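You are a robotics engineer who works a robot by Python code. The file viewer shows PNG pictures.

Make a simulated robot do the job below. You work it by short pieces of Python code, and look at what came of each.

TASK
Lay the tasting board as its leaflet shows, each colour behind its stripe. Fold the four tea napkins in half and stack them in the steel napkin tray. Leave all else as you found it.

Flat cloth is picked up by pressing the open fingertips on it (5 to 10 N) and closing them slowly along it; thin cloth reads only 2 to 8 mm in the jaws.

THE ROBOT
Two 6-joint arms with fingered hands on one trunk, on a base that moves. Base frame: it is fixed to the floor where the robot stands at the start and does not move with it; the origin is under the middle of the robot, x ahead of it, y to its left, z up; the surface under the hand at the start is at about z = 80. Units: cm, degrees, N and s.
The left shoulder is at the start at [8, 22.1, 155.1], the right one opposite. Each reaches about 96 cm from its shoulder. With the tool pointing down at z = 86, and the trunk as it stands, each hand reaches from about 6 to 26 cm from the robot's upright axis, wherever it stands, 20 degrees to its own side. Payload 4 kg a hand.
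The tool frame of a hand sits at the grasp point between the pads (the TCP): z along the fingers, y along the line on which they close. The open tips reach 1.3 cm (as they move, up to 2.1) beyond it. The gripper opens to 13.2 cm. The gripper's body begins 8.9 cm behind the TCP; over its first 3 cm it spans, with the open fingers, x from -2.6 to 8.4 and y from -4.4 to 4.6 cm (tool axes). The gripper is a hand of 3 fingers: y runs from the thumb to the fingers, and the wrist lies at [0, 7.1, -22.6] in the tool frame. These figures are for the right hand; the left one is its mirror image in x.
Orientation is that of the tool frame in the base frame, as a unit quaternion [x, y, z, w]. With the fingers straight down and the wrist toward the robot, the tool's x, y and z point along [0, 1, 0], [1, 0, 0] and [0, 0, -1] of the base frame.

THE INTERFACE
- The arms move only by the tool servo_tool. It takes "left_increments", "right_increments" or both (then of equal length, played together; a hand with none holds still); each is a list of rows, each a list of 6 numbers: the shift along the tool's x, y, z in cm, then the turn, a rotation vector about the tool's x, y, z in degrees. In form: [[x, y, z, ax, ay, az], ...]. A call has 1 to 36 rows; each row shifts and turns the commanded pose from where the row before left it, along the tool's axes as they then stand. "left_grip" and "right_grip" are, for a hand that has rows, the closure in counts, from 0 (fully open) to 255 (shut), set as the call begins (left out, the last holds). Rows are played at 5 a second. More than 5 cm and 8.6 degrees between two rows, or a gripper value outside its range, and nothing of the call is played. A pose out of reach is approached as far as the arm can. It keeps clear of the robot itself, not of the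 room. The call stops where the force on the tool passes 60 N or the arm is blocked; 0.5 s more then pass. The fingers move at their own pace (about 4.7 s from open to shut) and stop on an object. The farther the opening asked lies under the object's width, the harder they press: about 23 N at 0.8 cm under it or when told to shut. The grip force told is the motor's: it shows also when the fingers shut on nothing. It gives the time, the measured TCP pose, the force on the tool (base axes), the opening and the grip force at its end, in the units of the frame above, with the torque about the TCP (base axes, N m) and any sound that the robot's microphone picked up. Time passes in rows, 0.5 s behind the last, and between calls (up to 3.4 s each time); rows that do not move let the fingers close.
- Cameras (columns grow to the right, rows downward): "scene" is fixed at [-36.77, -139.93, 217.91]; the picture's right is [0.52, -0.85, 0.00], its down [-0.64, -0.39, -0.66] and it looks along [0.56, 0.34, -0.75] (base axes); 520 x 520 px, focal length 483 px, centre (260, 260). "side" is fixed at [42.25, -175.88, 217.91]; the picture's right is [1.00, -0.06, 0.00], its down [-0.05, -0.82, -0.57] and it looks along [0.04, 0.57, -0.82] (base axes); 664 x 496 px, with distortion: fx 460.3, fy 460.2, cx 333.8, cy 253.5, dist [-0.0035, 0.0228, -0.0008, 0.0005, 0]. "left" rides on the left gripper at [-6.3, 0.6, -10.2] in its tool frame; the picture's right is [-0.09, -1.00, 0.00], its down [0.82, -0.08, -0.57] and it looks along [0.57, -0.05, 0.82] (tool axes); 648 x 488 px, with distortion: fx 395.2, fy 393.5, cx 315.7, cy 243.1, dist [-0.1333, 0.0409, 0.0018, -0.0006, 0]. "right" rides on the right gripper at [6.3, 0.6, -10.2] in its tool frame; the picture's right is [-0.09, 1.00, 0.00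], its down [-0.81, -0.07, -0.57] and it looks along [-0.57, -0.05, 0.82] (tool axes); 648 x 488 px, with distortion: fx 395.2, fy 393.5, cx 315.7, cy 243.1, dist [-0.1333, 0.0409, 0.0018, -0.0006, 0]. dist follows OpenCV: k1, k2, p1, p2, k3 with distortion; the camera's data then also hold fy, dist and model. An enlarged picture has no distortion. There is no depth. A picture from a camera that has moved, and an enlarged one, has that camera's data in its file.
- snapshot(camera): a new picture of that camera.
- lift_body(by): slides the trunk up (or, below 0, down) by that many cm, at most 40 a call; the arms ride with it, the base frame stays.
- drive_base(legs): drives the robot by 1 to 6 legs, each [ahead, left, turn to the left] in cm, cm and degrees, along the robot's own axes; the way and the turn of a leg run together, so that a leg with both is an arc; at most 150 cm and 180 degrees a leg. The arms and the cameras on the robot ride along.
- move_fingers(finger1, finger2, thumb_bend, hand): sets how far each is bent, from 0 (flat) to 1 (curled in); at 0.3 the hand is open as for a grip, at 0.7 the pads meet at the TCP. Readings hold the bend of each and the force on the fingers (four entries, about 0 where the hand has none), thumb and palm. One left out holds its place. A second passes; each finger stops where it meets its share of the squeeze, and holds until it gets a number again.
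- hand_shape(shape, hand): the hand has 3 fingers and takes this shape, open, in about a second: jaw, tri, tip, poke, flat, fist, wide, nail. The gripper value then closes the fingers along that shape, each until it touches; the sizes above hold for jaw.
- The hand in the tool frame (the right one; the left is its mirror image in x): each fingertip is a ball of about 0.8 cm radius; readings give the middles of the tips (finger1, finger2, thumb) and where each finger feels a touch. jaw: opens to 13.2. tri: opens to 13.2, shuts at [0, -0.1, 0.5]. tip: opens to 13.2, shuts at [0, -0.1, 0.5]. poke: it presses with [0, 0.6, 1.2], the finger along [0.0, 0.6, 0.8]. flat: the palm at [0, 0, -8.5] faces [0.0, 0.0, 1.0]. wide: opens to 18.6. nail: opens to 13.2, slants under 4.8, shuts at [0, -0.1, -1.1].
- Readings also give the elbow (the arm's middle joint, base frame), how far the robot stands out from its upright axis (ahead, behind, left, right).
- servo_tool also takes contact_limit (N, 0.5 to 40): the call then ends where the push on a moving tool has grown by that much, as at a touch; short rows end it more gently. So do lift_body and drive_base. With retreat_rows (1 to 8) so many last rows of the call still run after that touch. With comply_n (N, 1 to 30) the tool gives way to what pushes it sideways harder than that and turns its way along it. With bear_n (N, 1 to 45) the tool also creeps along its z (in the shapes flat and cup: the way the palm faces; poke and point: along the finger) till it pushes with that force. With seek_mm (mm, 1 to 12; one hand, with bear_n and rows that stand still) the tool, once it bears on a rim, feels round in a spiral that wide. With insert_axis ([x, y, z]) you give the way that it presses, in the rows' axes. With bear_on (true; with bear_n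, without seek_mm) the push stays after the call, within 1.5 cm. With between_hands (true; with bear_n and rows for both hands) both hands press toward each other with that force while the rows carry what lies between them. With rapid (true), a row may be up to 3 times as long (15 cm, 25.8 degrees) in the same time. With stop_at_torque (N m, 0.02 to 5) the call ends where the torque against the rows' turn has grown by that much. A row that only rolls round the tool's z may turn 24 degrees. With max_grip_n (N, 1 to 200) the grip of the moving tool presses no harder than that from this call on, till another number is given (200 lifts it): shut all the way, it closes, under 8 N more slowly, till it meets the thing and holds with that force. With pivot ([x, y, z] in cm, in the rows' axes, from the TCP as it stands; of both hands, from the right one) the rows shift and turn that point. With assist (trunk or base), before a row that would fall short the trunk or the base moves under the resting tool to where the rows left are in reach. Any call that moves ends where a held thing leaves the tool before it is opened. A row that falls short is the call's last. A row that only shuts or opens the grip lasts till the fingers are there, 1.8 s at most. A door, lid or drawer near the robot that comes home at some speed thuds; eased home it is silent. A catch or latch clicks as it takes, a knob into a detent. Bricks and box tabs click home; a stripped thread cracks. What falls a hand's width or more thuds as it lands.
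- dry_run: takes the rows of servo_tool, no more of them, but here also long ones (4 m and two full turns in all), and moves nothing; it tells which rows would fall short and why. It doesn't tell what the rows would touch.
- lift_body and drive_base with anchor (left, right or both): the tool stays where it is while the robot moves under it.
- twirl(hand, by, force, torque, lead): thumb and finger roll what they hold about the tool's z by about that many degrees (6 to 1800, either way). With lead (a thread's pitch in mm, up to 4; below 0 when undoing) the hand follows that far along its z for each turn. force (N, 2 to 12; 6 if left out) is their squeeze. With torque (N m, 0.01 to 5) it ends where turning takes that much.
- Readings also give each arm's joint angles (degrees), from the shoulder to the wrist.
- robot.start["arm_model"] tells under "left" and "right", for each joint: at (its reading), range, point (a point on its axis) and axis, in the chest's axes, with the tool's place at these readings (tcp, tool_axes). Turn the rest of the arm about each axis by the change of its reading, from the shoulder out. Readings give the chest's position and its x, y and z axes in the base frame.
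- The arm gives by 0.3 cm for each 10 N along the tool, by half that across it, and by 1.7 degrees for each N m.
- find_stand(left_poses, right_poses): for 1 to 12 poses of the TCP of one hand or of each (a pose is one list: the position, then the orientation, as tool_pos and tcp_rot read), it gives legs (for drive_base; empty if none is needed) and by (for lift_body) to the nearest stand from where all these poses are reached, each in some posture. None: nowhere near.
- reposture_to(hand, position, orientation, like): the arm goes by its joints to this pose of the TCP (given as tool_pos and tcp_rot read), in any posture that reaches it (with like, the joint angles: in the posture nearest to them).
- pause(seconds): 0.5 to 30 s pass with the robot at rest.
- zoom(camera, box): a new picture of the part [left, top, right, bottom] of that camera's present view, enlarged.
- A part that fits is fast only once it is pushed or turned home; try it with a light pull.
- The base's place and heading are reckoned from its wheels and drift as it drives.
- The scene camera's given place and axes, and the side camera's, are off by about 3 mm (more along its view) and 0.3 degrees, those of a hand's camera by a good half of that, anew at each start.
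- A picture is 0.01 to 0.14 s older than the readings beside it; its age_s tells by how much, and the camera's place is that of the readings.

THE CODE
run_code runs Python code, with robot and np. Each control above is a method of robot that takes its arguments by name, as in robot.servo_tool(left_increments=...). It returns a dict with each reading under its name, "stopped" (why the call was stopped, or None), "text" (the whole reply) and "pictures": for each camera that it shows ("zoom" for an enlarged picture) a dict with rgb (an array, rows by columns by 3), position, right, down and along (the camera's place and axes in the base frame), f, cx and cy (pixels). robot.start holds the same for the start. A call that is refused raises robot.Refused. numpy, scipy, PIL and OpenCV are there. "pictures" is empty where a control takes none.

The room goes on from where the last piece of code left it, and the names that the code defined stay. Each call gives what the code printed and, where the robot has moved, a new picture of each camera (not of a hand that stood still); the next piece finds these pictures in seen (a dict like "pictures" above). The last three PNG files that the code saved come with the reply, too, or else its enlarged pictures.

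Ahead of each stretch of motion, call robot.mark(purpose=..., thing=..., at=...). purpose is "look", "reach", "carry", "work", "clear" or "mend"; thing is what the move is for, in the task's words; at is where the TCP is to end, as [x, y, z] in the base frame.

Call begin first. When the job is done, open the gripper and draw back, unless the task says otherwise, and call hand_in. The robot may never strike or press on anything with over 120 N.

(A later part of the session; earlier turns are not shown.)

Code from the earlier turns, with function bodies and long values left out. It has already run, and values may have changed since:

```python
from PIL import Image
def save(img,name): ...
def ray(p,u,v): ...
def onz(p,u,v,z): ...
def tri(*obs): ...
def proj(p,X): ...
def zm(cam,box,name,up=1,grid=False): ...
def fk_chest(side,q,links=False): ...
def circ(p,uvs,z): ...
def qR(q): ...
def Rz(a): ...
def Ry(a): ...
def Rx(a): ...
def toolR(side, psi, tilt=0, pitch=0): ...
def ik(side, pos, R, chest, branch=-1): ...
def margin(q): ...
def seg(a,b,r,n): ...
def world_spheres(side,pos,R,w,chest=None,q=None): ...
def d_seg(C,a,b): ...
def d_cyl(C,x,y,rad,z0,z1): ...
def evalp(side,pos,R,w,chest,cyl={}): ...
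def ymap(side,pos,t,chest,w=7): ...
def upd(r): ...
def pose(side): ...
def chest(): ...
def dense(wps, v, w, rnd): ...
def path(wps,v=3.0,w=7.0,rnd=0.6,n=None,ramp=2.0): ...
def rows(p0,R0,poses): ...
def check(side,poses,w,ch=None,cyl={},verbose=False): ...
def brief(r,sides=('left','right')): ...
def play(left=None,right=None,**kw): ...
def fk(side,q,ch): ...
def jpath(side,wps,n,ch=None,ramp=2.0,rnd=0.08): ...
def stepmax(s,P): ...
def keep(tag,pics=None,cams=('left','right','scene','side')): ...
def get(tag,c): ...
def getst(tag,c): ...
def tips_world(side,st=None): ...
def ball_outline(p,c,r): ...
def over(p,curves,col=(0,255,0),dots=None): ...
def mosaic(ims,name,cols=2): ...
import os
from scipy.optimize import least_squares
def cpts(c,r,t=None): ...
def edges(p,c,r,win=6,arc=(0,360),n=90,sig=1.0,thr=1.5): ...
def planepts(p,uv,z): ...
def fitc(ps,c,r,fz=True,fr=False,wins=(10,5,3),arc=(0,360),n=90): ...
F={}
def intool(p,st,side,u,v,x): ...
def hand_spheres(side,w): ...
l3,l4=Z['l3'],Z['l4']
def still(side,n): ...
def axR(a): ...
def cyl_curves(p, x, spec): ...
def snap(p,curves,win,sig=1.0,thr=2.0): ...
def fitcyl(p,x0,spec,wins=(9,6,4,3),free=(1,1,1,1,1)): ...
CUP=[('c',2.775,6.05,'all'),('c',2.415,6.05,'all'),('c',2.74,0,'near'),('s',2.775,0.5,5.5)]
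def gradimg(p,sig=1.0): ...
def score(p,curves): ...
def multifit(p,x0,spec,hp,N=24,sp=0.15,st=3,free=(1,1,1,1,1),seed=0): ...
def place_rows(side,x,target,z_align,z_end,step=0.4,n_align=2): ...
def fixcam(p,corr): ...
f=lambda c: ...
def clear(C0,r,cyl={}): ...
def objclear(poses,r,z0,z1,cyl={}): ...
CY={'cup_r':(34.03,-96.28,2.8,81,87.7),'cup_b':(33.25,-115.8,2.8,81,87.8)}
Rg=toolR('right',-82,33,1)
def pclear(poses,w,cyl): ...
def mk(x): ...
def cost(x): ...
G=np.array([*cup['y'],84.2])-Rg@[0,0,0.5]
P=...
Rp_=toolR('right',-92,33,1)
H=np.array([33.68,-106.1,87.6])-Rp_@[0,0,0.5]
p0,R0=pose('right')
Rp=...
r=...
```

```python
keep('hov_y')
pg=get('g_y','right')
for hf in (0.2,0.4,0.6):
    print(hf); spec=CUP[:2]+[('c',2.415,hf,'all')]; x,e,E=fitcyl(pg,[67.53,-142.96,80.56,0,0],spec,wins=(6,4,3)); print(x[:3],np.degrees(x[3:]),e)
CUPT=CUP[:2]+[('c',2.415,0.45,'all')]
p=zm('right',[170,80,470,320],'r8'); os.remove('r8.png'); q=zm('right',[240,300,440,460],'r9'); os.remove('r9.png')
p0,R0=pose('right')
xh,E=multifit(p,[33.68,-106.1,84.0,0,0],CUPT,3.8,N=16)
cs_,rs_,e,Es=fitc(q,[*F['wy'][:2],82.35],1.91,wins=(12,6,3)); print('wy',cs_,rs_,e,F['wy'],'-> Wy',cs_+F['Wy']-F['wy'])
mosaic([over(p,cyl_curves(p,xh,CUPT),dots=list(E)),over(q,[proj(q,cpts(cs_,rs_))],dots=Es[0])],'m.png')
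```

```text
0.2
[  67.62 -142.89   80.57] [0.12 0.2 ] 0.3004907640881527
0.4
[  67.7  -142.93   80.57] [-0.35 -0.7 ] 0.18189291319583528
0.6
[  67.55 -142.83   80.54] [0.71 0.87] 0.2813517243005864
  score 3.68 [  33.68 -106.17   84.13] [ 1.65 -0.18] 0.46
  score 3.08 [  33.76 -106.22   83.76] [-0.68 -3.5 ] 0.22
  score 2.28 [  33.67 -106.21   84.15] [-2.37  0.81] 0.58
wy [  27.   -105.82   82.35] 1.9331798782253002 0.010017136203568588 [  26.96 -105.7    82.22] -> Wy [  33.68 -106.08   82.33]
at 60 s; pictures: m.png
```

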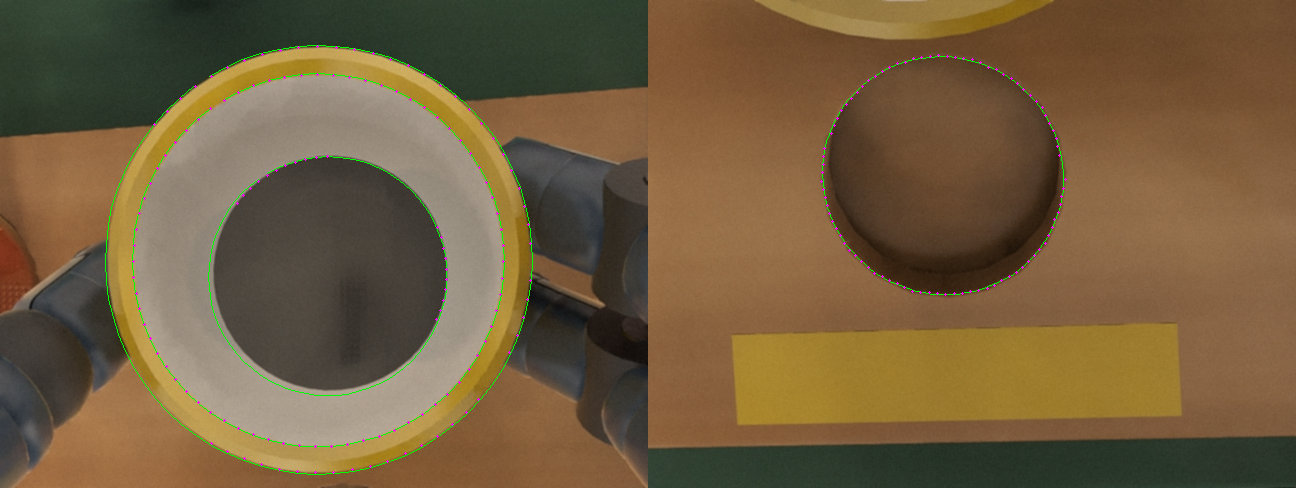

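```python
cf,rf,e,_=fitc(p,[33.66,-106.25,84.5],2.36,wins=(8,4,3)); print(cf,rf,e)
CUPT=CUP[:2]+[('c',rf,0.4,'all')]
xh,e,E=fitcyl(p,[cf[0],cf[1],84.1,*np.radians([1,0])],CUPT,wins=(6,4,3)); print(xh[:3],np.degrees(xh[3:]),e)
x,e,E=fitcyl(pg,[67.6,-142.9,80.56,0,0],CUPT,wins=(5,3,2)); print('standing check',x[:3],np.degrees(x[3:]),e)
Rp,off=place_rows('right',xh,(33.68,-106.08),83.0,81.0)
r=play(right=Rp,contact_limit=4); print('cup base',pose('right')[0]-off, r['right_finger forces'])
```

```text
[  33.74 -106.23   84.5 ] 2.3696851647296193 0.0006507524058314562
[  33.74 -106.23   84.07] [ 1.09 -0.84] 0.3341085187993508
standing check [  67.63 -142.91   80.54] [-0.14  0.09] 0.26211204433311347
t 61.7 stopped: stopped in row 7 (right hand): the force on the tool changed by as much as was asked; the commanded pose now lies on the row's line, as far along as the tool got
right [33.43, -105.88, 85.94] F [0.8, -1.1, 1.5] T [0.09, 0.06, 0.13] w 4.96 g 15.0 q [-58.8, -15.6, 0.0, 100.4, -4.7, -35.2, 141.4]
chest [-0.88, -114.19, 149.07] [-1.22, -114.39, 0.8] []
cup base [  33.82 -106.06   81.94] [7.5, 7.6, 0.0, 0.0, 14.7, 0.1]
at 62 s; pictures: scene, right, side
```

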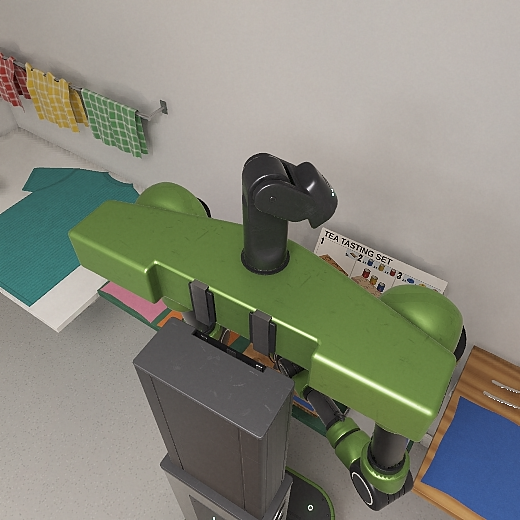

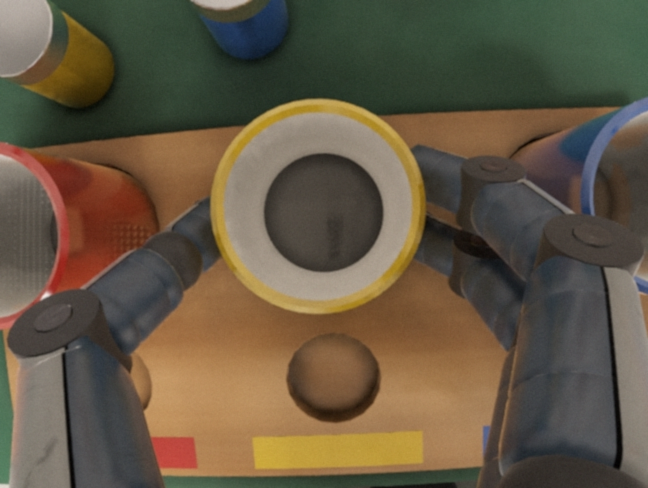

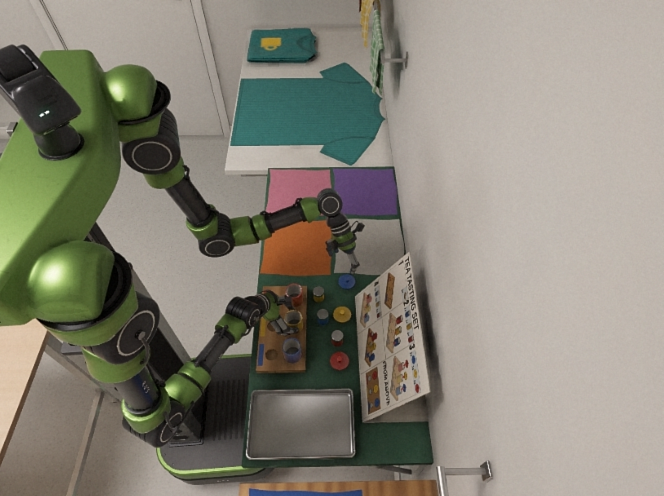

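```python
keep('set_y')
pl=zm('left',[250,20,430,160],'l9'); ps_=zm('side',[320,262,375,325],'s9')
ca,ra,e,_=fitc([pl,l3],[51.98,-89.5,81.3],2.9,fz=False,wins=(12,6,3)); print('disc',ca,ra,e)
ck,rk,e,_=fitc([pl,l3],[51.98,-89.5,82.6],0.7,fz=False,wins=(6,4,3)); print('knob',ck,rk,e)
pb=get('g_b','right'); Image.fromarray(pb['rgb'][380:488,180:360]).resize((900,540),Image.LANCZOS).save('m.png')
```

```text
disc [ 51.99 -89.51  80.87] 2.9569850981393393 0.015915095127714718
knob [ 52.02 -89.45  82.67] 0.7608402149922565 0.015291139276031984
at 62 s; pictures: l9.png, s9.png, m.png
```

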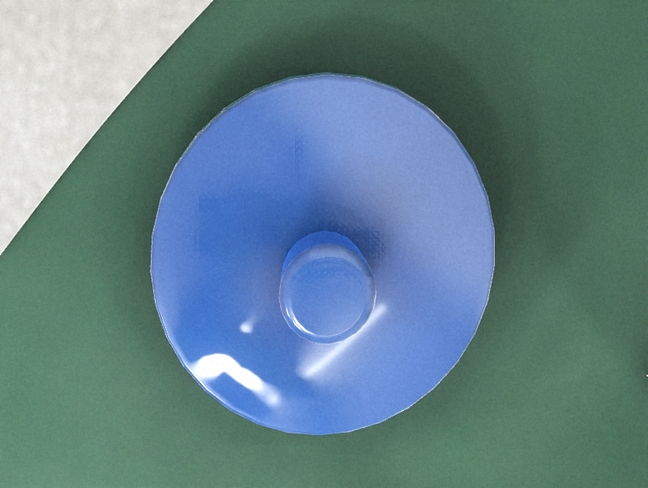

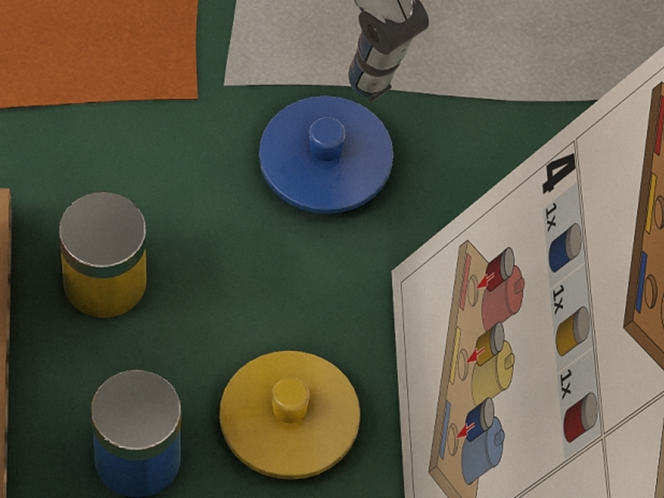

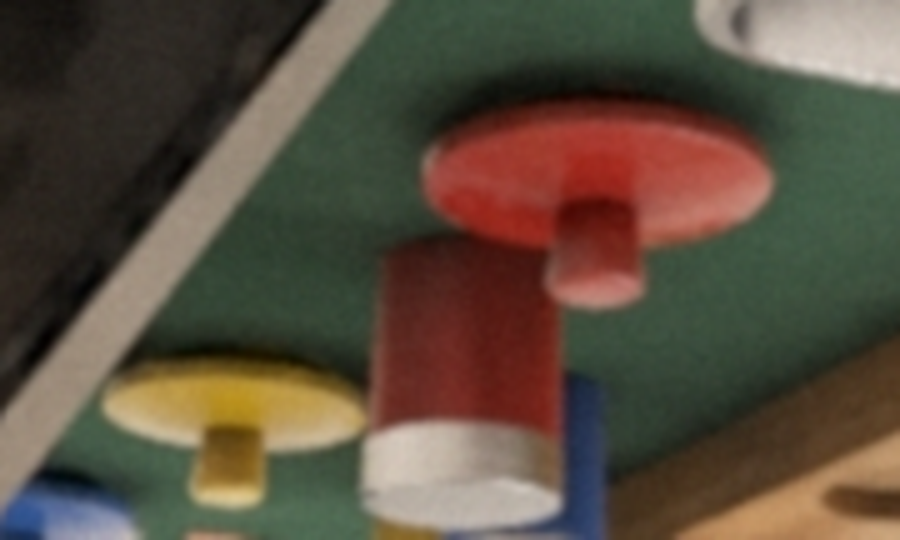

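```python
CY={'cup_r':(34.03,-96.28,2.8,81,87.7),'cup_b':(33.25,-115.8,2.8,81,87.8),'cup_y':(33.65,-106.0,2.8,81,87.8),
    'tin_y':(42.05,-94.93,1.8,80,84.5),'tin_b':(43.05,-103.52,1.8,80,84.5),'tin_r':(47.26,-111.33,1.8,80,84.5)}
p0,R0=pose('right'); Pk=np.array([40,-138,97.]); Rk=toolR('right',-95,10)
Rp=still('right',3)+path([(p0,R0),(p0+[-0.8,0,6.5],R0),(p0+[1,-10,10],toolR('right',-92,25)),(Pk,Rk)],v=3.0,rnd=0.6)
check('right',Rp[3:],6.4,cyl={k:v for k,v in CY.items() if k!='cup_y'})
lid={'b':(52.0,-89.5),'y':(49.49,-102.16),'r':(47.5,-118.22)}
for k in 'byr':
    print(k,[(ps,)+tuple(round(float(a),1) for a in evalp('left',(*lid[k],82.85),toolR('left',ps),3.5,chest(),CY)[:2]) for ps in range(50,160,10)])
    c=CY['cup_'+k]; print('  on cup',[(ps,round(margin(ik('left',np.array([c[0],c[1],90]),toolR('left',ps),chest())))) for ps in range(50,160,10)])
robot.mark(purpose='clear',thing='yellow cup',at=Pk.tolist())
r=play(right=Rp,right_grip=121)
```

```text
right 16 rows; joint margin 10.6 at 15; clearance 0.8 (cup_r) at 0; max dq 8
b [(50, 6.4, 2.4), (60, 9.8, 2.6), (70, 13.8, 3.2), (80, 18.5, 3.7), (90, 23.6, 3.4), (100, 29.2, 2.8), (110, 35.2, 2.4), (120, 41.4, 2.2), (130, 47.7, 2.2), (140, 49.2, 2.4), (150, 40.8, 2.8)]
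  on cup [(50, 13), (60, 19), (70, 26), (80, 32), (90, 39), (100, 38), (110, 31), (120, 18), (130, 4), (140, -6), (150, 9)]
y [(50, 11.2, 1.3), (60, 15.7, 2.0), (70, 20.8, 2.3), (80, 26.4, 2.4), (90, 32.3, 2.6), (100, 38.5, 3.0), (110, 44.8, 2.9), (120, 51.1, 2.4), (130, 45.1, 1.8), (140, 32.7, 1.1), (150, 18.6, 0.4)]
  on cup [(50, 3), (60, 9), (70, 15), (80, 22), (90, 29), (100, 33), (110, 32), (120, 31), (130, 26), (140, 11), (150, -4)]
r [(50, 23.9, 0.7), (60, 29.0, 0.1), (70, 34.6, -0.2), (80, 40.4, -0.2), (90, 46.5, 0.1), (100, 50.4, -0.1), (110, 44.7, -0.3), (120, 34.0, -0.0), (130, 19.9, 0.4), (140, 4.2, 1.1), (150, -3.6, 1.8)]
  on cup [(50, -7), (60, -2), (70, 4), (80, 10), (90, 16), (100, 23), (110, 30), (120, 30), (130, 28), (140, 28), (150, 25)]
t 66.8 stopped: None
right [39.85, -138.1, 97.01] F [0.8, -0.2, 0.3] T [0.02, 0.11, 0.03] w 6.85 g 0.1 q [17.9, -12.4, 0.0, 121.5, 42.8, -104.4, 87.2]
chest [-0.89, -114.28, 149.08] [-1.21, -114.39, 0.8] []
at 67 s; pictures: scene, right, side
```

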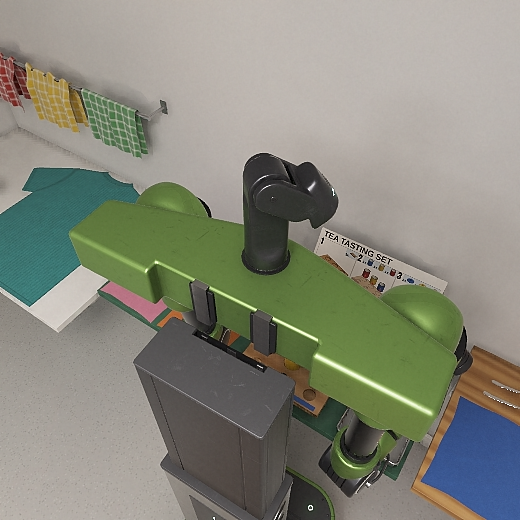

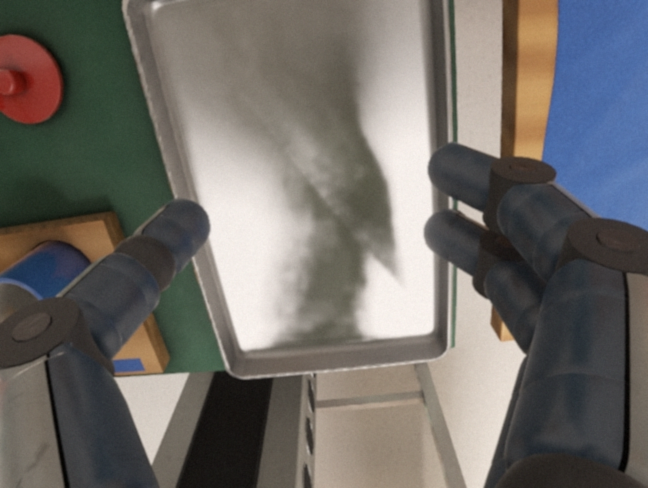

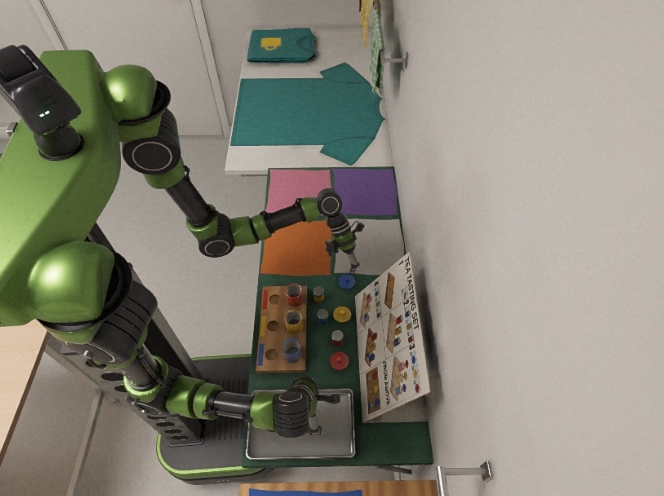

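```python
keep('cups')
Rg=toolR('left',118); G=np.array([*lid['b'],82.85])-Rg@[0,0.15,0]
Lp=path([pose('left'),(G+[0,0,4],Rg),(G,Rg)],v=1.5,rnd=0.7)
check('left',Lp,5,cyl=CY)
robot.mark(purpose='reach',thing='blue lid',at=G.tolist())
r=play(left=Lp,left_grip=193); print(r['left_fingertips'],r['left_finger forces'])
```

```text
left 9 rows; joint margin 30.0 at 0; clearance 1.5 (leaf) at 8; max dq 3
t 69.2 stopped: None
left [52.12, -89.62, 82.83] F [0.2, 0.6, 0.4] T [-0.08, 0.02, 0.0] w 3.22 g 0.1 q [10.9, 8.4, 0.0, 76.1, 39.6, -75.1, 99.2]
chest [-0.87, -114.27, 149.08] [-1.21, -114.39, 0.8] []
[[-1.22, 2.38, 0.46], [1.21, 2.39, 0.46], [-0.07, -2.52, 0.49]] [0.0, 0.0, 0.1, 0.0, 0.0, 0.0]
at 69 s; pictures: scene, left, side
```

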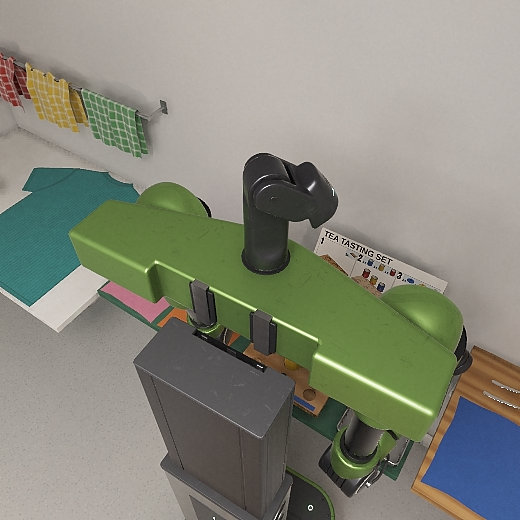

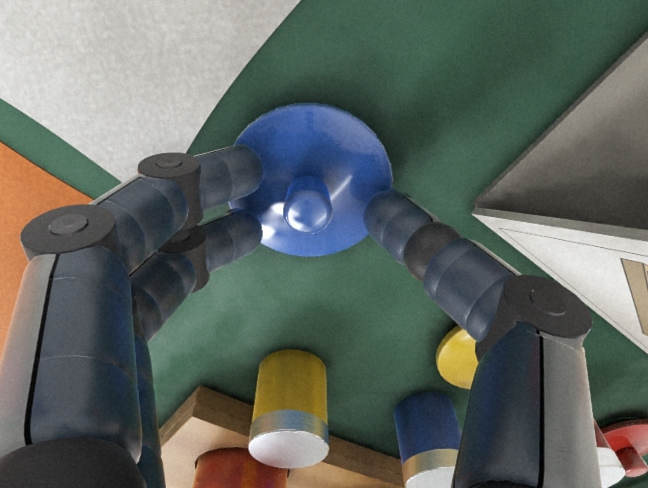

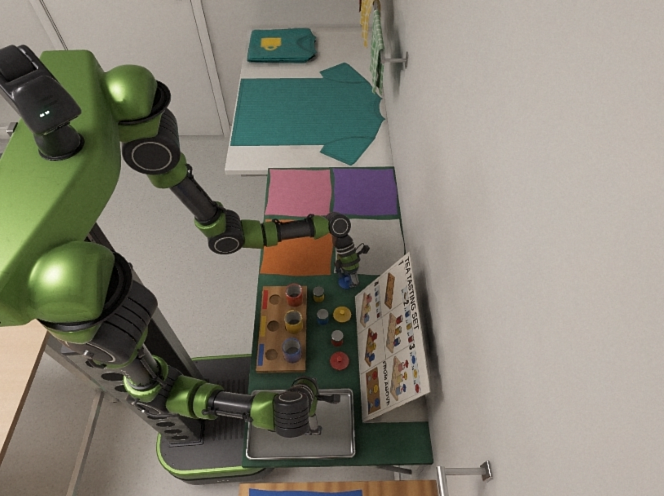

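```python
keep('g_lb')
pL=zm('left',[200,80,430,280],'l10'); os.remove('l10.png')
def lidspec(a): return [('c',a[0],a[1],'near'),('c',a[0],a[2],'far'),('c',a[3],a[4],'far'),('s',a[3],a[5]+0.15,a[4]-0.1),('c',a[3],a[5],'near')]
a=np.array([2.95,0.5,0.75,0.76,2.35,1.0]); x=np.array([52,-89.5,80.25,0,0.])
views=[pL,pl,l3]
for w in (8,5,3,3):
    S=[snap(p,cyl_curves(p,x,lidspec(a)),w) for p in views]
    def res(y):
        xx=np.r_[y[:2],80.25,0,0]
        return np.concatenate([((np.vstack(cyl_curves(p,xx,lidspec(y[2:])))-E)*N).sum(1)[ok] for p,(E,N,ok) in zip(views,S)])
    s=least_squares(res,np.r_[x[:2],a],loss='cauchy',f_scale=1); x[:2]=s.x[:2]; a=s.x[2:]
print(x,a,np.median(np.abs(s.fun))); LID=lidspec(a)
over(pL,cyl_curves(pL,x,LID)).save('m.png')
r=upd(robot.servo_tool(left_increments=[[0]*6]*2,left_grip=255,max_grip_n=9)); brief(r,['left']); print(r['left_fingertips'],r['left_finger forces'])
```

```text
[ 51.97 -89.54  80.25   0.     0.  ] [2.95 0.17 0.52 0.72 2.24 0.95] 0.7391165364332483
t 71.1 stopped: None
left [52.08, -89.61, 82.89] F [0.1, 0.3, 1.6] T [-0.02, 0.04, -0.01] w 0.47 g 7.2 q [10.9, 8.4, 0.0, 76.2, 39.5, -75.3, 99.2]
chest [-0.9, -114.28, 149.08] [-1.21, -114.39, 0.8] []
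[[-1.14, 1.24, 0.54], [1.16, 0.83, 0.62], [-0.01, -1.24, 0.41]] [2.5, 5.8, 0.0, 0.0, 6.6, 0.0]
at 71 s; pictures: scene, left, side, m.png
```

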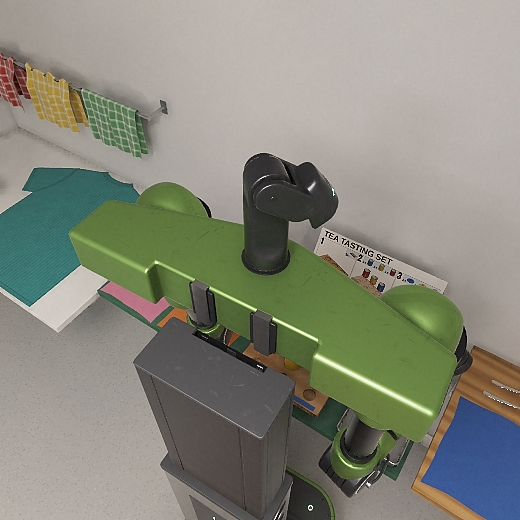

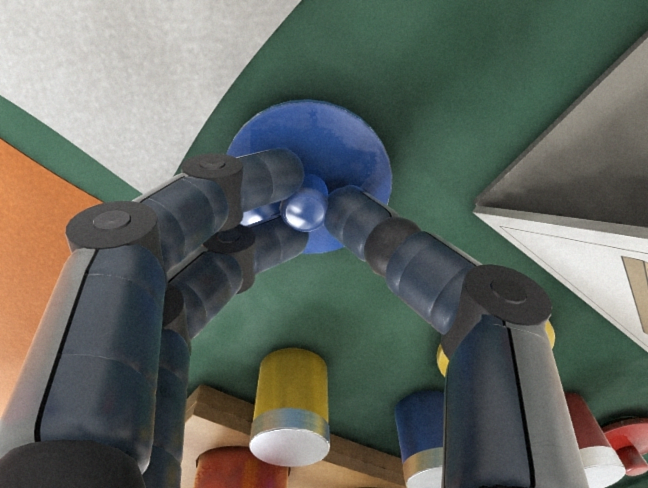

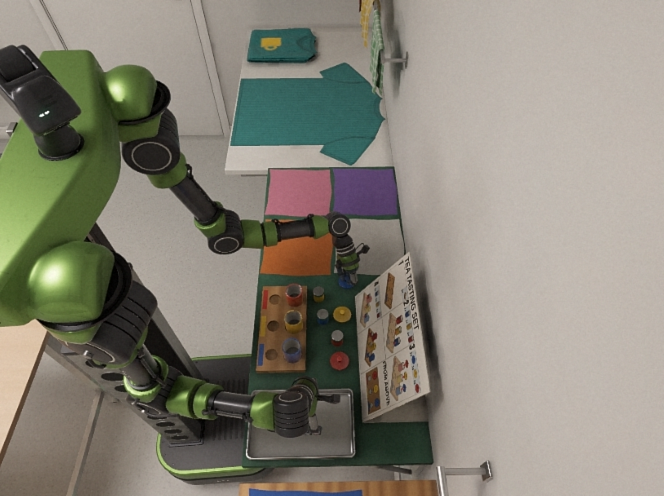

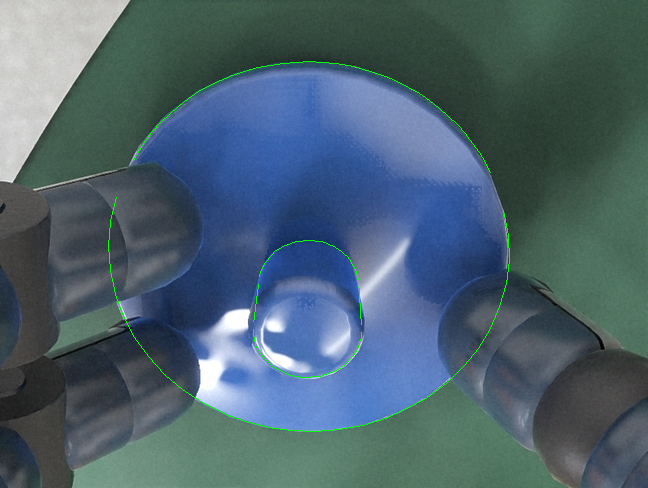

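```python
p0,R0=pose('left'); Rp_=toolR('left',95); H=np.array([33.25,-115.8,92.0])-Rp_@[-0.1,0.2,0]
Lp=path([(p0,R0),(p0+[-0.5,0,6.5],R0),(H+[5,5,1.6],Rp_),(H,Rp_)],v=2.8,rnd=0.7)
check('left',Lp,1,cyl=CY); print(objclear(Lp,3,-0.01,0,{})); print(np.array([p for p,_ in Lp]))
robot.mark(purpose='carry',thing='blue lid',at=[H[0],H[1],90.2])
r=play(left=Lp); print(r['left_fingertips'],r['left_finger forces'])
```

```text
left 17 rows; joint margin 28.9 at 8; clearance 2.8 (cup_b) at 16; max dq 5
{'wall': 19.2, 'leaf': 3.7, 'railL': 68.2, 'railR': 54.8}
[[  52.03  -89.61   83.54]
 [  51.87  -89.62   85.49]
 [  51.54  -89.87   87.87]
 [  50.74  -90.98   89.37]
 [  49.49  -92.95   90.03]
 [  48.12  -95.13   90.48]
 [  46.75  -97.32   90.91]
 [  45.37  -99.52   91.34]
 [  44.   -101.71   91.77]
 [  42.62 -103.9    92.2 ]
 [  41.24 -106.1    92.63]
 [  39.86 -108.29   93.05]
 [  38.41 -110.41   93.3 ]
 [  36.76 -112.36   93.1 ]
 [  34.98 -114.2    92.58]
 [  33.62 -115.56   92.14]
 [  33.17 -116.01   92.  ]]
t 75.0 stopped: None
left [33.06, -115.98, 91.93] F [0.0, 0.5, -0.3] T [-0.07, 0.02, 0.0] w 0.43 g 9.2 q [-34.0, -11.2, 0.0, 112.5, 31.3, -76.1, 127.1]
chest [-0.96, -114.33, 149.08] [-1.21, -114.39, 0.8] []
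[[-1.14, 1.24, 0.54], [1.16, 0.83, 0.62], [-0.04, -1.12, 0.38]] [4.6, 4.7, 0.0, 0.0, 8.5, 0.0]
at 75 s; pictures: scene, left, side
```

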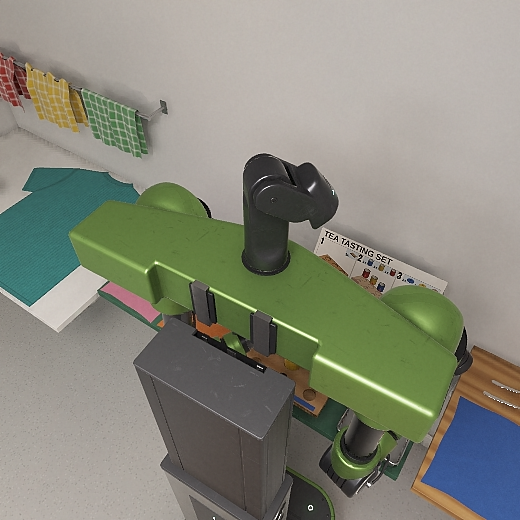

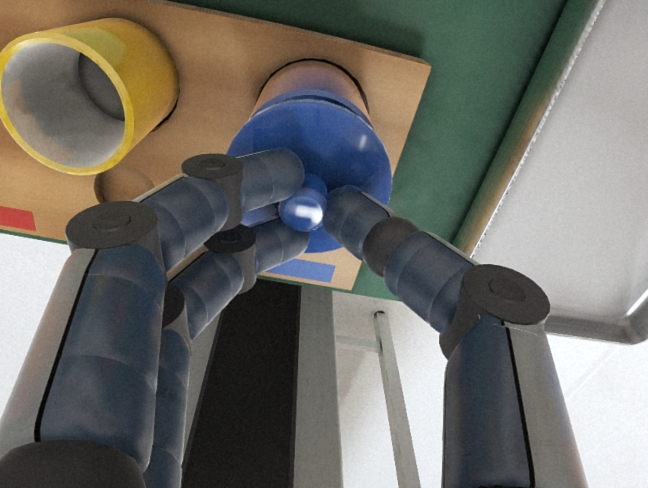

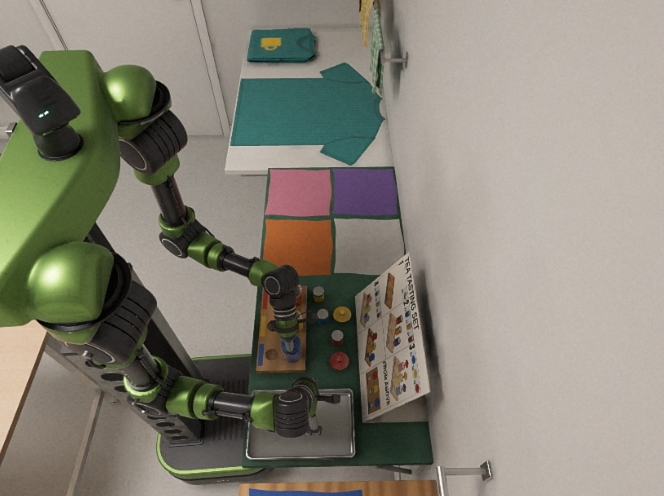

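```python
keep('hov_lb')
p=zm('left',[190,50,450,270],'l11'); os.remove('l11.png'); q=zm('left',[0,5,220,185],'l12'); os.remove('l12.png')
p0,R0=pose('left')
xl,E=multifit(p,[*(p0+R0@[-0.2,0.25,0])[:2],p0[2]-2.6,0,0],LID,2,N=16,sp=0.1,st=1.5)
xy_,E2=multifit(q,[33.65,-106.0,81.65,0,0],CUP[:2]+[('s',2.775,1.0,5.5)],3,N=8,st=0.5)
cw,rw,ew,Ew=fitc(p,[33.25,-115.8,xy_[2]+6.05],2.775,arc=(-40,50),fr=True,wins=(6,4,3)); print('rim',cw,ew)
cw2,rw2,ew,Ew2=fitc(p,[33.25,-115.8,xy_[2]+0.55],2.91,arc=(-60,70),fr=True,wins=(5,3,2)); print('well',cw2,ew)
mosaic([over(p,cyl_curves(p,xl,LID)+[proj(p,cpts(cw,rw,np.radians(np.linspace(-70,80,30)))),proj(p,cpts(cw2,rw2,np.radians(np.linspace(-70,80,30))))]),Image.fromarray(p['rgb']),over(q,cyl_curves(q,xy_,CUP))],'m.png')
```

```text
score 3.39 [  33.1  -115.8    89.29] [-4.48 -1.84] 0.63
  score 3.38 [  33.1  -115.8    89.29] [-4.42 -1.8 ] 0.68
  score 3.38 [  33.1  -115.8    89.28] [-4.47 -1.93] 0.74
  score 4.39 [  33.79 -106.18   81.75] [0.05 0.07] 0.24
  score 4.39 [  33.79 -106.18   81.75] [0.05 0.08] 0.23
  score 4.39 [  33.79 -106.18   81.75] [0.05 0.08] 0.25
rim [  33.19 -115.79   87.8 ] 0.002997688201104909
well [  33.24 -115.84   82.3 ] 0.011075988761812594
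at 75 s; pictures: m.png
```

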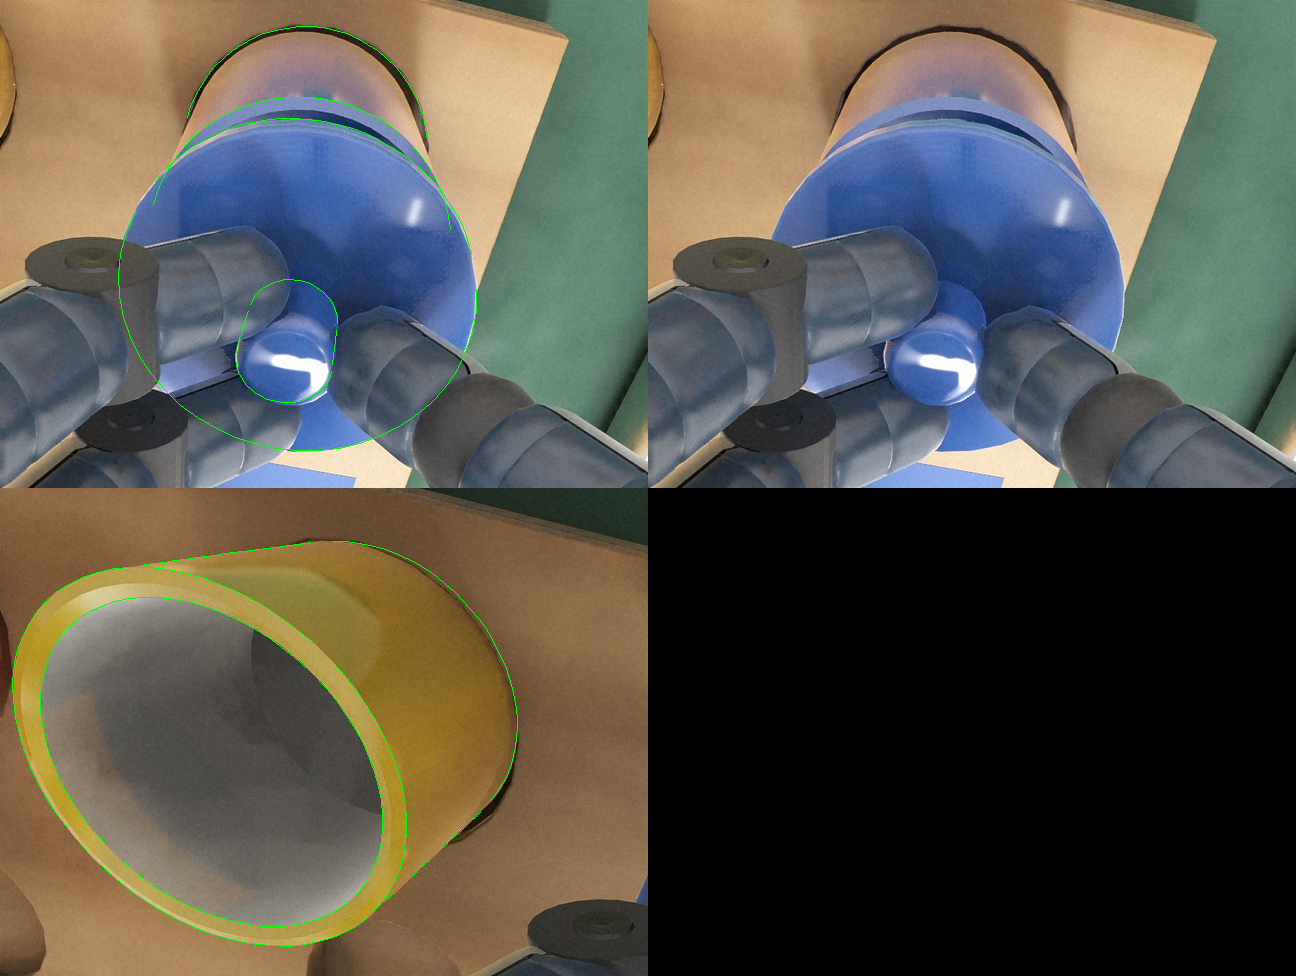

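```python
xl2=xl.copy(); xl2[3:]=np.radians([-3.8,-0.8]); xl2[0]-=0.02
Lp,off=place_rows('left',xl2,(33.19,-115.79),88.5,87.0,step=0.3)
r=play(left=Lp,contact_limit=3); print('lid base',pose('left')[0]-off, r['left_finger forces'])
p=zm('left',[190,50,450,270],'l13')
```

```text
t 77.2 stopped: stopped in row 7 (left hand): the force on the tool changed by as much as was asked; the commanded pose now lies on the row's line, as far along as the tool got
left [33.14, -116.17, 90.0] F [-0.3, 0.0, 0.7] T [-0.01, -0.02, 0.01] w 0.37 g 9.1 q [-36.0, -9.5, 0.0, 108.4, 28.1, -75.5, 128.7]
chest [-0.94, -114.34, 149.07] [-1.21, -114.39, 0.8] []
lid base [  33.13 -115.81   87.38] [5.2, 5.2, 0.0, 0.0, 9.2, 0.0]
at 77 s; pictures: scene, left, side, l13.png
```

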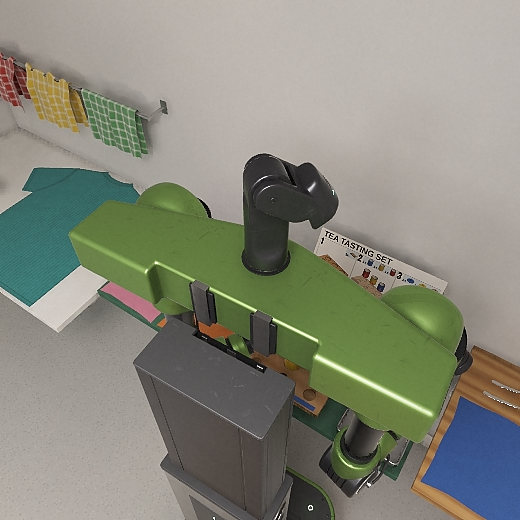

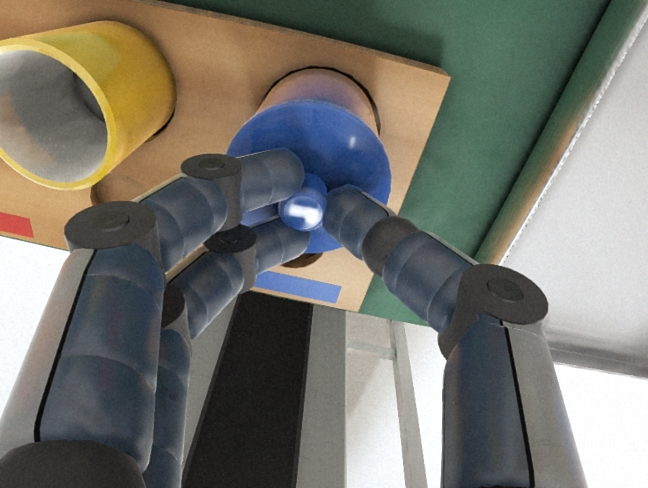

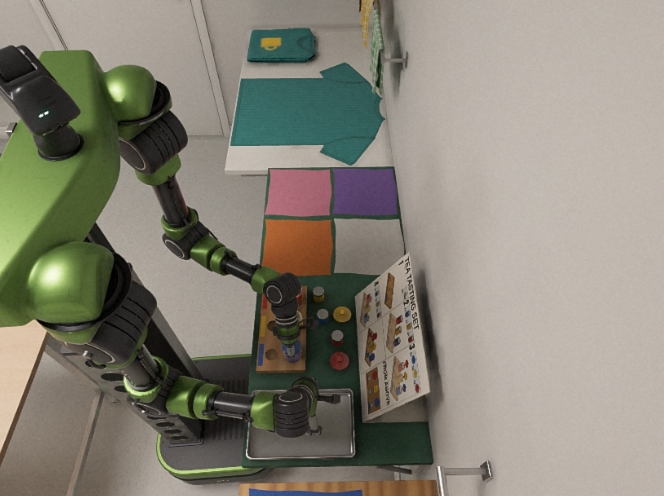

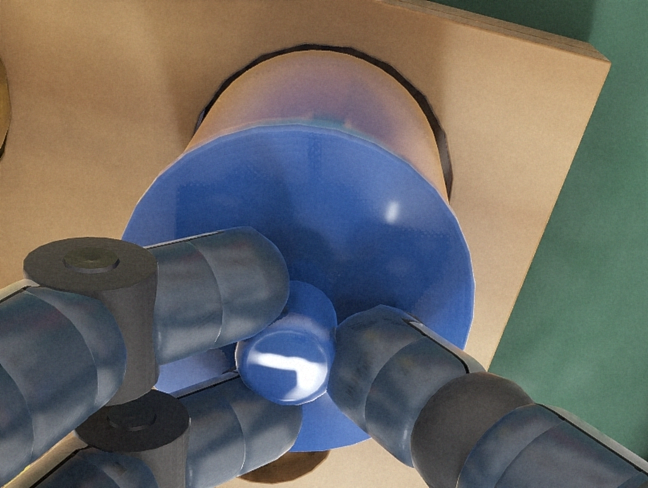

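```python
CY['cup_b']=(33.2,-115.8,2.95,81,88.5); CY['knob_b']=(33.2,-115.8,0.8,88,89.9)
p0,R0=pose('left'); Rg=toolR('left',102); G=np.array([*lid['y'],82.87])-Rg@[0.05,0.15,0]
Lp=still('left',3)+path([(p0,R0),(p0+[0.3,0.3,3.2],R0),(G+[-2.5,-1.5,8.5],Rg),(G+[0,0,4],Rg),(G,Rg)],v=2.6,rnd=0.6)
check('left',Lp[5:],3.2,cyl=CY)
robot.mark(purpose='reach',thing='yellow lid',at=G.tolist())
r=play(left=Lp,left_grip=193); print(r['left_fingertips'],r['left_finger forces'])
```

```text
left 12 rows; joint margin 29.9 at 6; clearance 1.8 (knob_b) at 0; max dq 6
t 81.8 stopped: None
left [49.58, -102.23, 82.92] F [0.4, -0.1, 0.8] T [0.05, 0.07, -0.01] w 3.1 g 0.0 q [-5.4, 6.3, 0.0, 78.9, 39.2, -76.1, 99.7]
chest [-0.89, -114.31, 149.08] [-1.22, -114.39, 0.8] []
[[-1.18, 2.37, 0.57], [1.2, 2.38, 0.56], [0.02, -2.55, 0.39]] [0.0, 0.0, 0.0, 0.0, 0.1, 0.1]
at 82 s; pictures: scene, left, side
```

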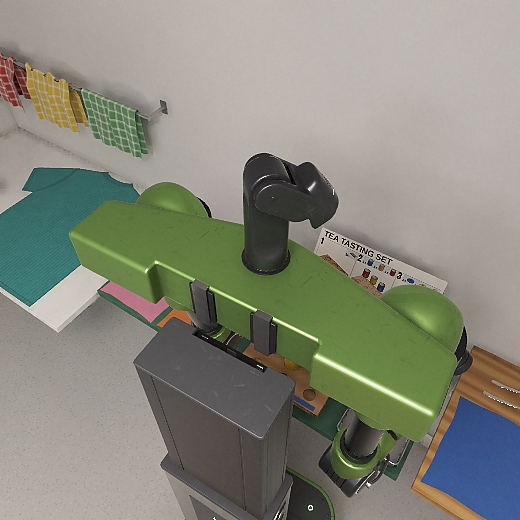

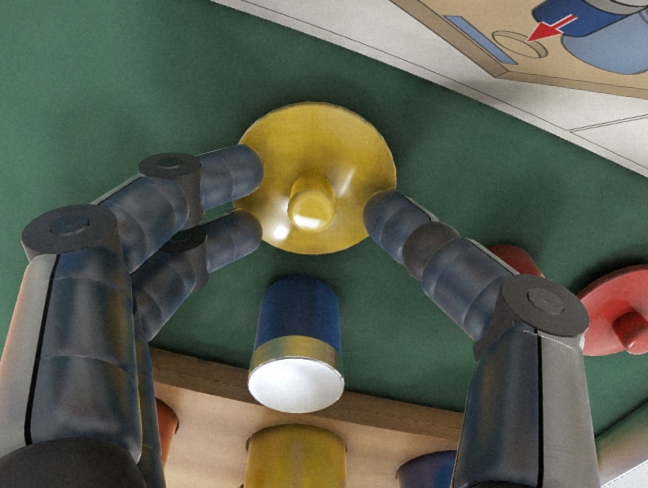

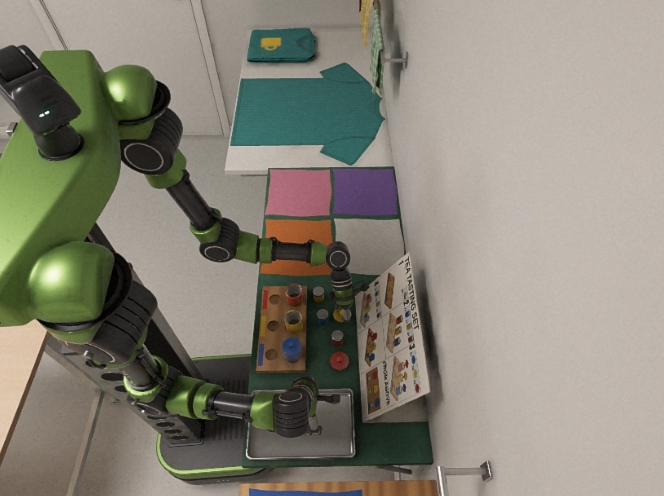

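```python
keep('g_ly')
pT=zm('left',[200,260,410,430],'l14'); os.remove('l14.png')
ct,rt,e,_=fitc([pT,l4],[43.05,-103.52,84.45],1.78,fz=False,wins=(10,6,3)); print('tin top',ct,rt,e)
TIN=[('c',rt,ct[2]-80.25,'all'),('c',rt-0.04,0,'near'),('s',rt-0.02,0.4,3.2)]
xt,E=multifit(pT,[*ct[:2],80.25,0,0],TIN,2,N=4,st=0.5); over(pT,cyl_curves(pT,xt,TIN)).save('m.png')
r=upd(robot.servo_tool(left_increments=[[0]*6]*2,left_grip=255,max_grip_n=9)); brief(r,['left']); print(r['left_fingertips'],r['left_finger forces'])
p0,R0=pose('left'); Rp_=toolR('left',102); H=np.array([33.79,-106.18,92.0])-Rp_@[-0.1,0.2,0]
Lp=path([(p0,R0),(p0+[-0.6,0,7.5],R0),(H+[5,1.3,1.3],Rp_),(H,Rp_)],v=2.6,rnd=0.6)
check('left',Lp,1,cyl=CY)
if r['left_grip_force']>5 and r['left_width']>0.25:
    robot.mark(purpose='carry',thing='yellow lid',at=[H[0],H[1],90.1])
    r=play(left=Lp); print(r['left_fingertips'],r['left_finger forces'])
```

```text
tin top [  43.01 -103.62   84.39] 1.8469473392394193 0.009965759194355162
  score 4.07 [  42.99 -103.53   80.17] [ 0.62 -1.11] 0.48
  score 4.06 [  42.99 -103.53   80.17] [ 0.6  -1.08] 0.48
  score 4.06 [  42.99 -103.53   80.17] [ 0.52 -1.17] 0.42
t 83.6 stopped: None
left [49.64, -102.27, 82.89] F [-0.7, -0.3, 1.0] T [0.03, -0.03, 0.02] w 0.47 g 8.6 q [-5.4, 6.4, 0.0, 78.7, 39.2, -76.0, 99.7]
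chest [-0.9, -114.32, 149.08] [-1.22, -114.39, 0.8] []
[[-1.23, 1.22, 0.46], [1.25, 0.97, 0.55], [-0.02, -1.07, 0.43]] [4.3, 4.5, 0.0, 0.0, 8.5, 0.1]
left 12 rows; joint margin 28.5 at 6; clearance 2.7 (cup_y) at 11; max dq 5
t 86.6 stopped: None
left [33.73, -106.42, 91.91] F [0.7, -0.1, -0.4] T [0.04, 0.11, -0.02] w 0.28 g 6.4 q [-17.0, -17.7, 0.0, 117.8, 35.0, -80.4, 118.5]
chest [-0.97, -114.31, 149.08] [-1.21, -114.39, 0.8] []
[[-1.24, 1.51, 0.6], [1.15, 0.57, 0.54], [0.1, -0.76, 0.42]] [8.4, 5.4, 0.1, 0.0, 3.8, 0.0]
at 87 s; pictures: scene, left, side, m.png
```

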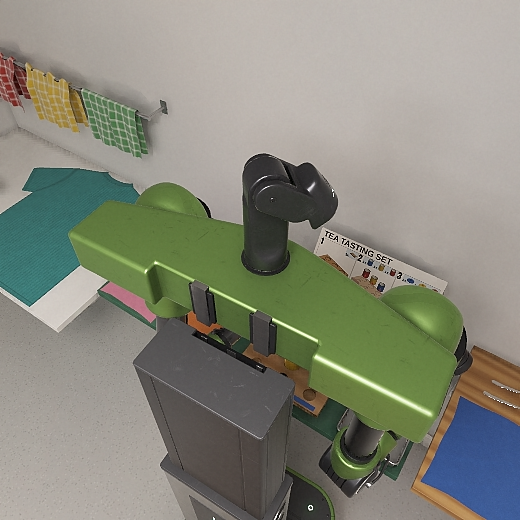

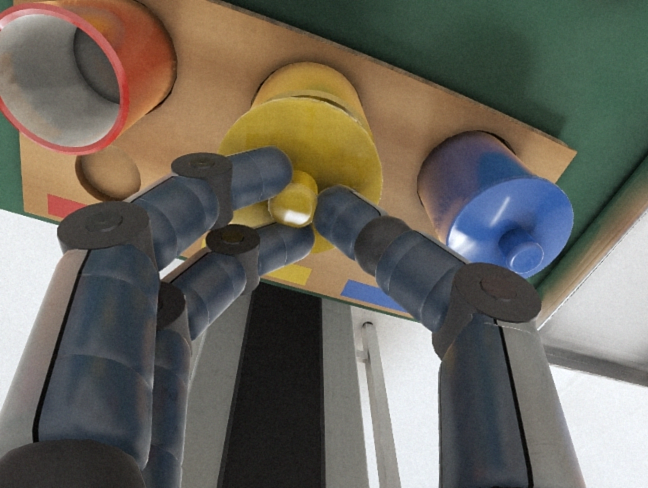

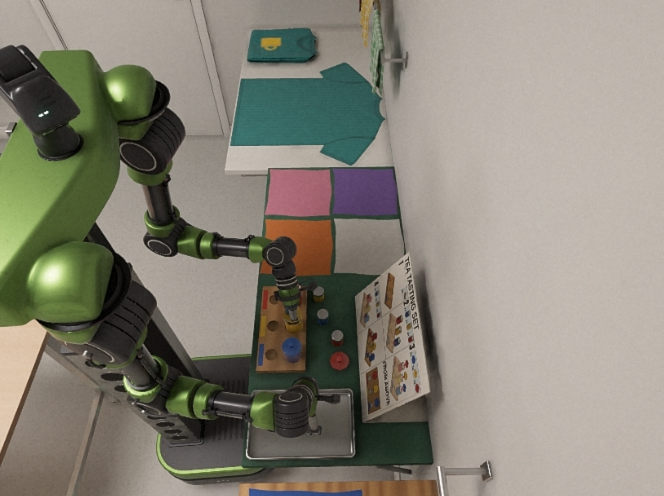

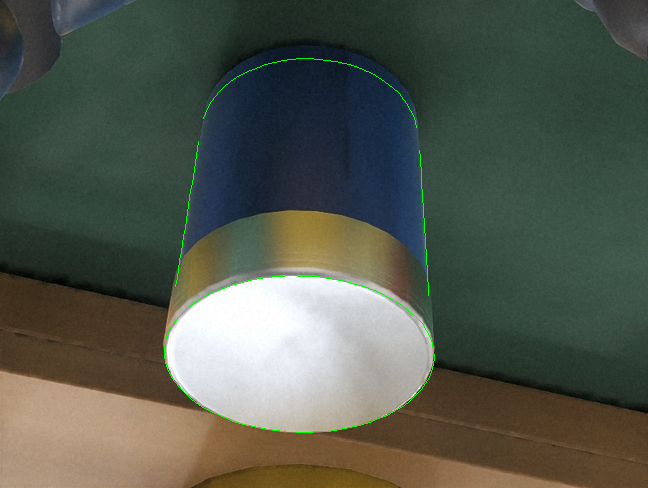

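```python
keep('hov_ly')
p=zm('left',[180,50,440,270],'l15'); os.remove('l15.png')
p0,R0=pose('left')
xl,E=multifit(p,[*(p0+R0@[-0.3,0.55,0])[:2],p0[2]-2.6,0,0],LID,2,N=24,sp=0.1,st=2.5)
cw,rw,ew,Ew=fitc(p,[33.79,-106.18,87.8],2.775,arc=(-35,45),fr=True,wins=(6,4,3)); print('rim',cw,ew)
q=zm('left',[0,0,220,170],'l16'); os.remove('l16.png')
xr_,E2=multifit(q,[34.1,-96.35,81.7,0,0],CUP[:2]+[('s',2.775,1.0,5.5)],3,N=6,st=0.5)
q2=zm('left',[400,115,620,290],'l17'); os.remove('l17.png')
xb_,E2=multifit(q2,[33.2,-115.85,87.45,0,0],LID,2,N=10,sp=0.1,st=1)
mosaic([over(p,cyl_curves(p,xl,LID)+[proj(p,cpts(cw,rw,np.radians(np.linspace(-70,80,30))))]),Image.fromarray(p['rgb']),over(q,cyl_curves(q,xr_,CUP)),over(q2,cyl_curves(q2,xb_,LID))],'m.png')
```

```text
score 3.32 [  33.67 -105.9    89.34] [-3.75  1.81] 0.53
  score 3.32 [  33.66 -105.9    89.34] [-3.54  1.68] 0.5
  score 3.32 [  33.66 -105.89   89.3 ] [-3.27  1.08] 0.51
rim [  33.78 -106.07   87.8 ] 0.00038816447752587635
  score 3.89 [ 34.08 -96.37  81.76] [0.06 0.08] 0.27
  score 3.89 [ 34.08 -96.36  81.76] [0.08 0.08] 0.26
  score 3.89 [ 34.08 -96.36  81.76] [0.07 0.08] 0.27
  score 3.12 [  33.14 -116.03   87.24] [-0.54 -0.07] 0.45
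  score 3.11 [  33.14 -116.02   87.26] [-0.46  0.3 ] 0.54
  score 3.11 [  33.14 -116.02   87.26] [-0.44  0.31] 0.56
at 87 s; pictures: m.png
```

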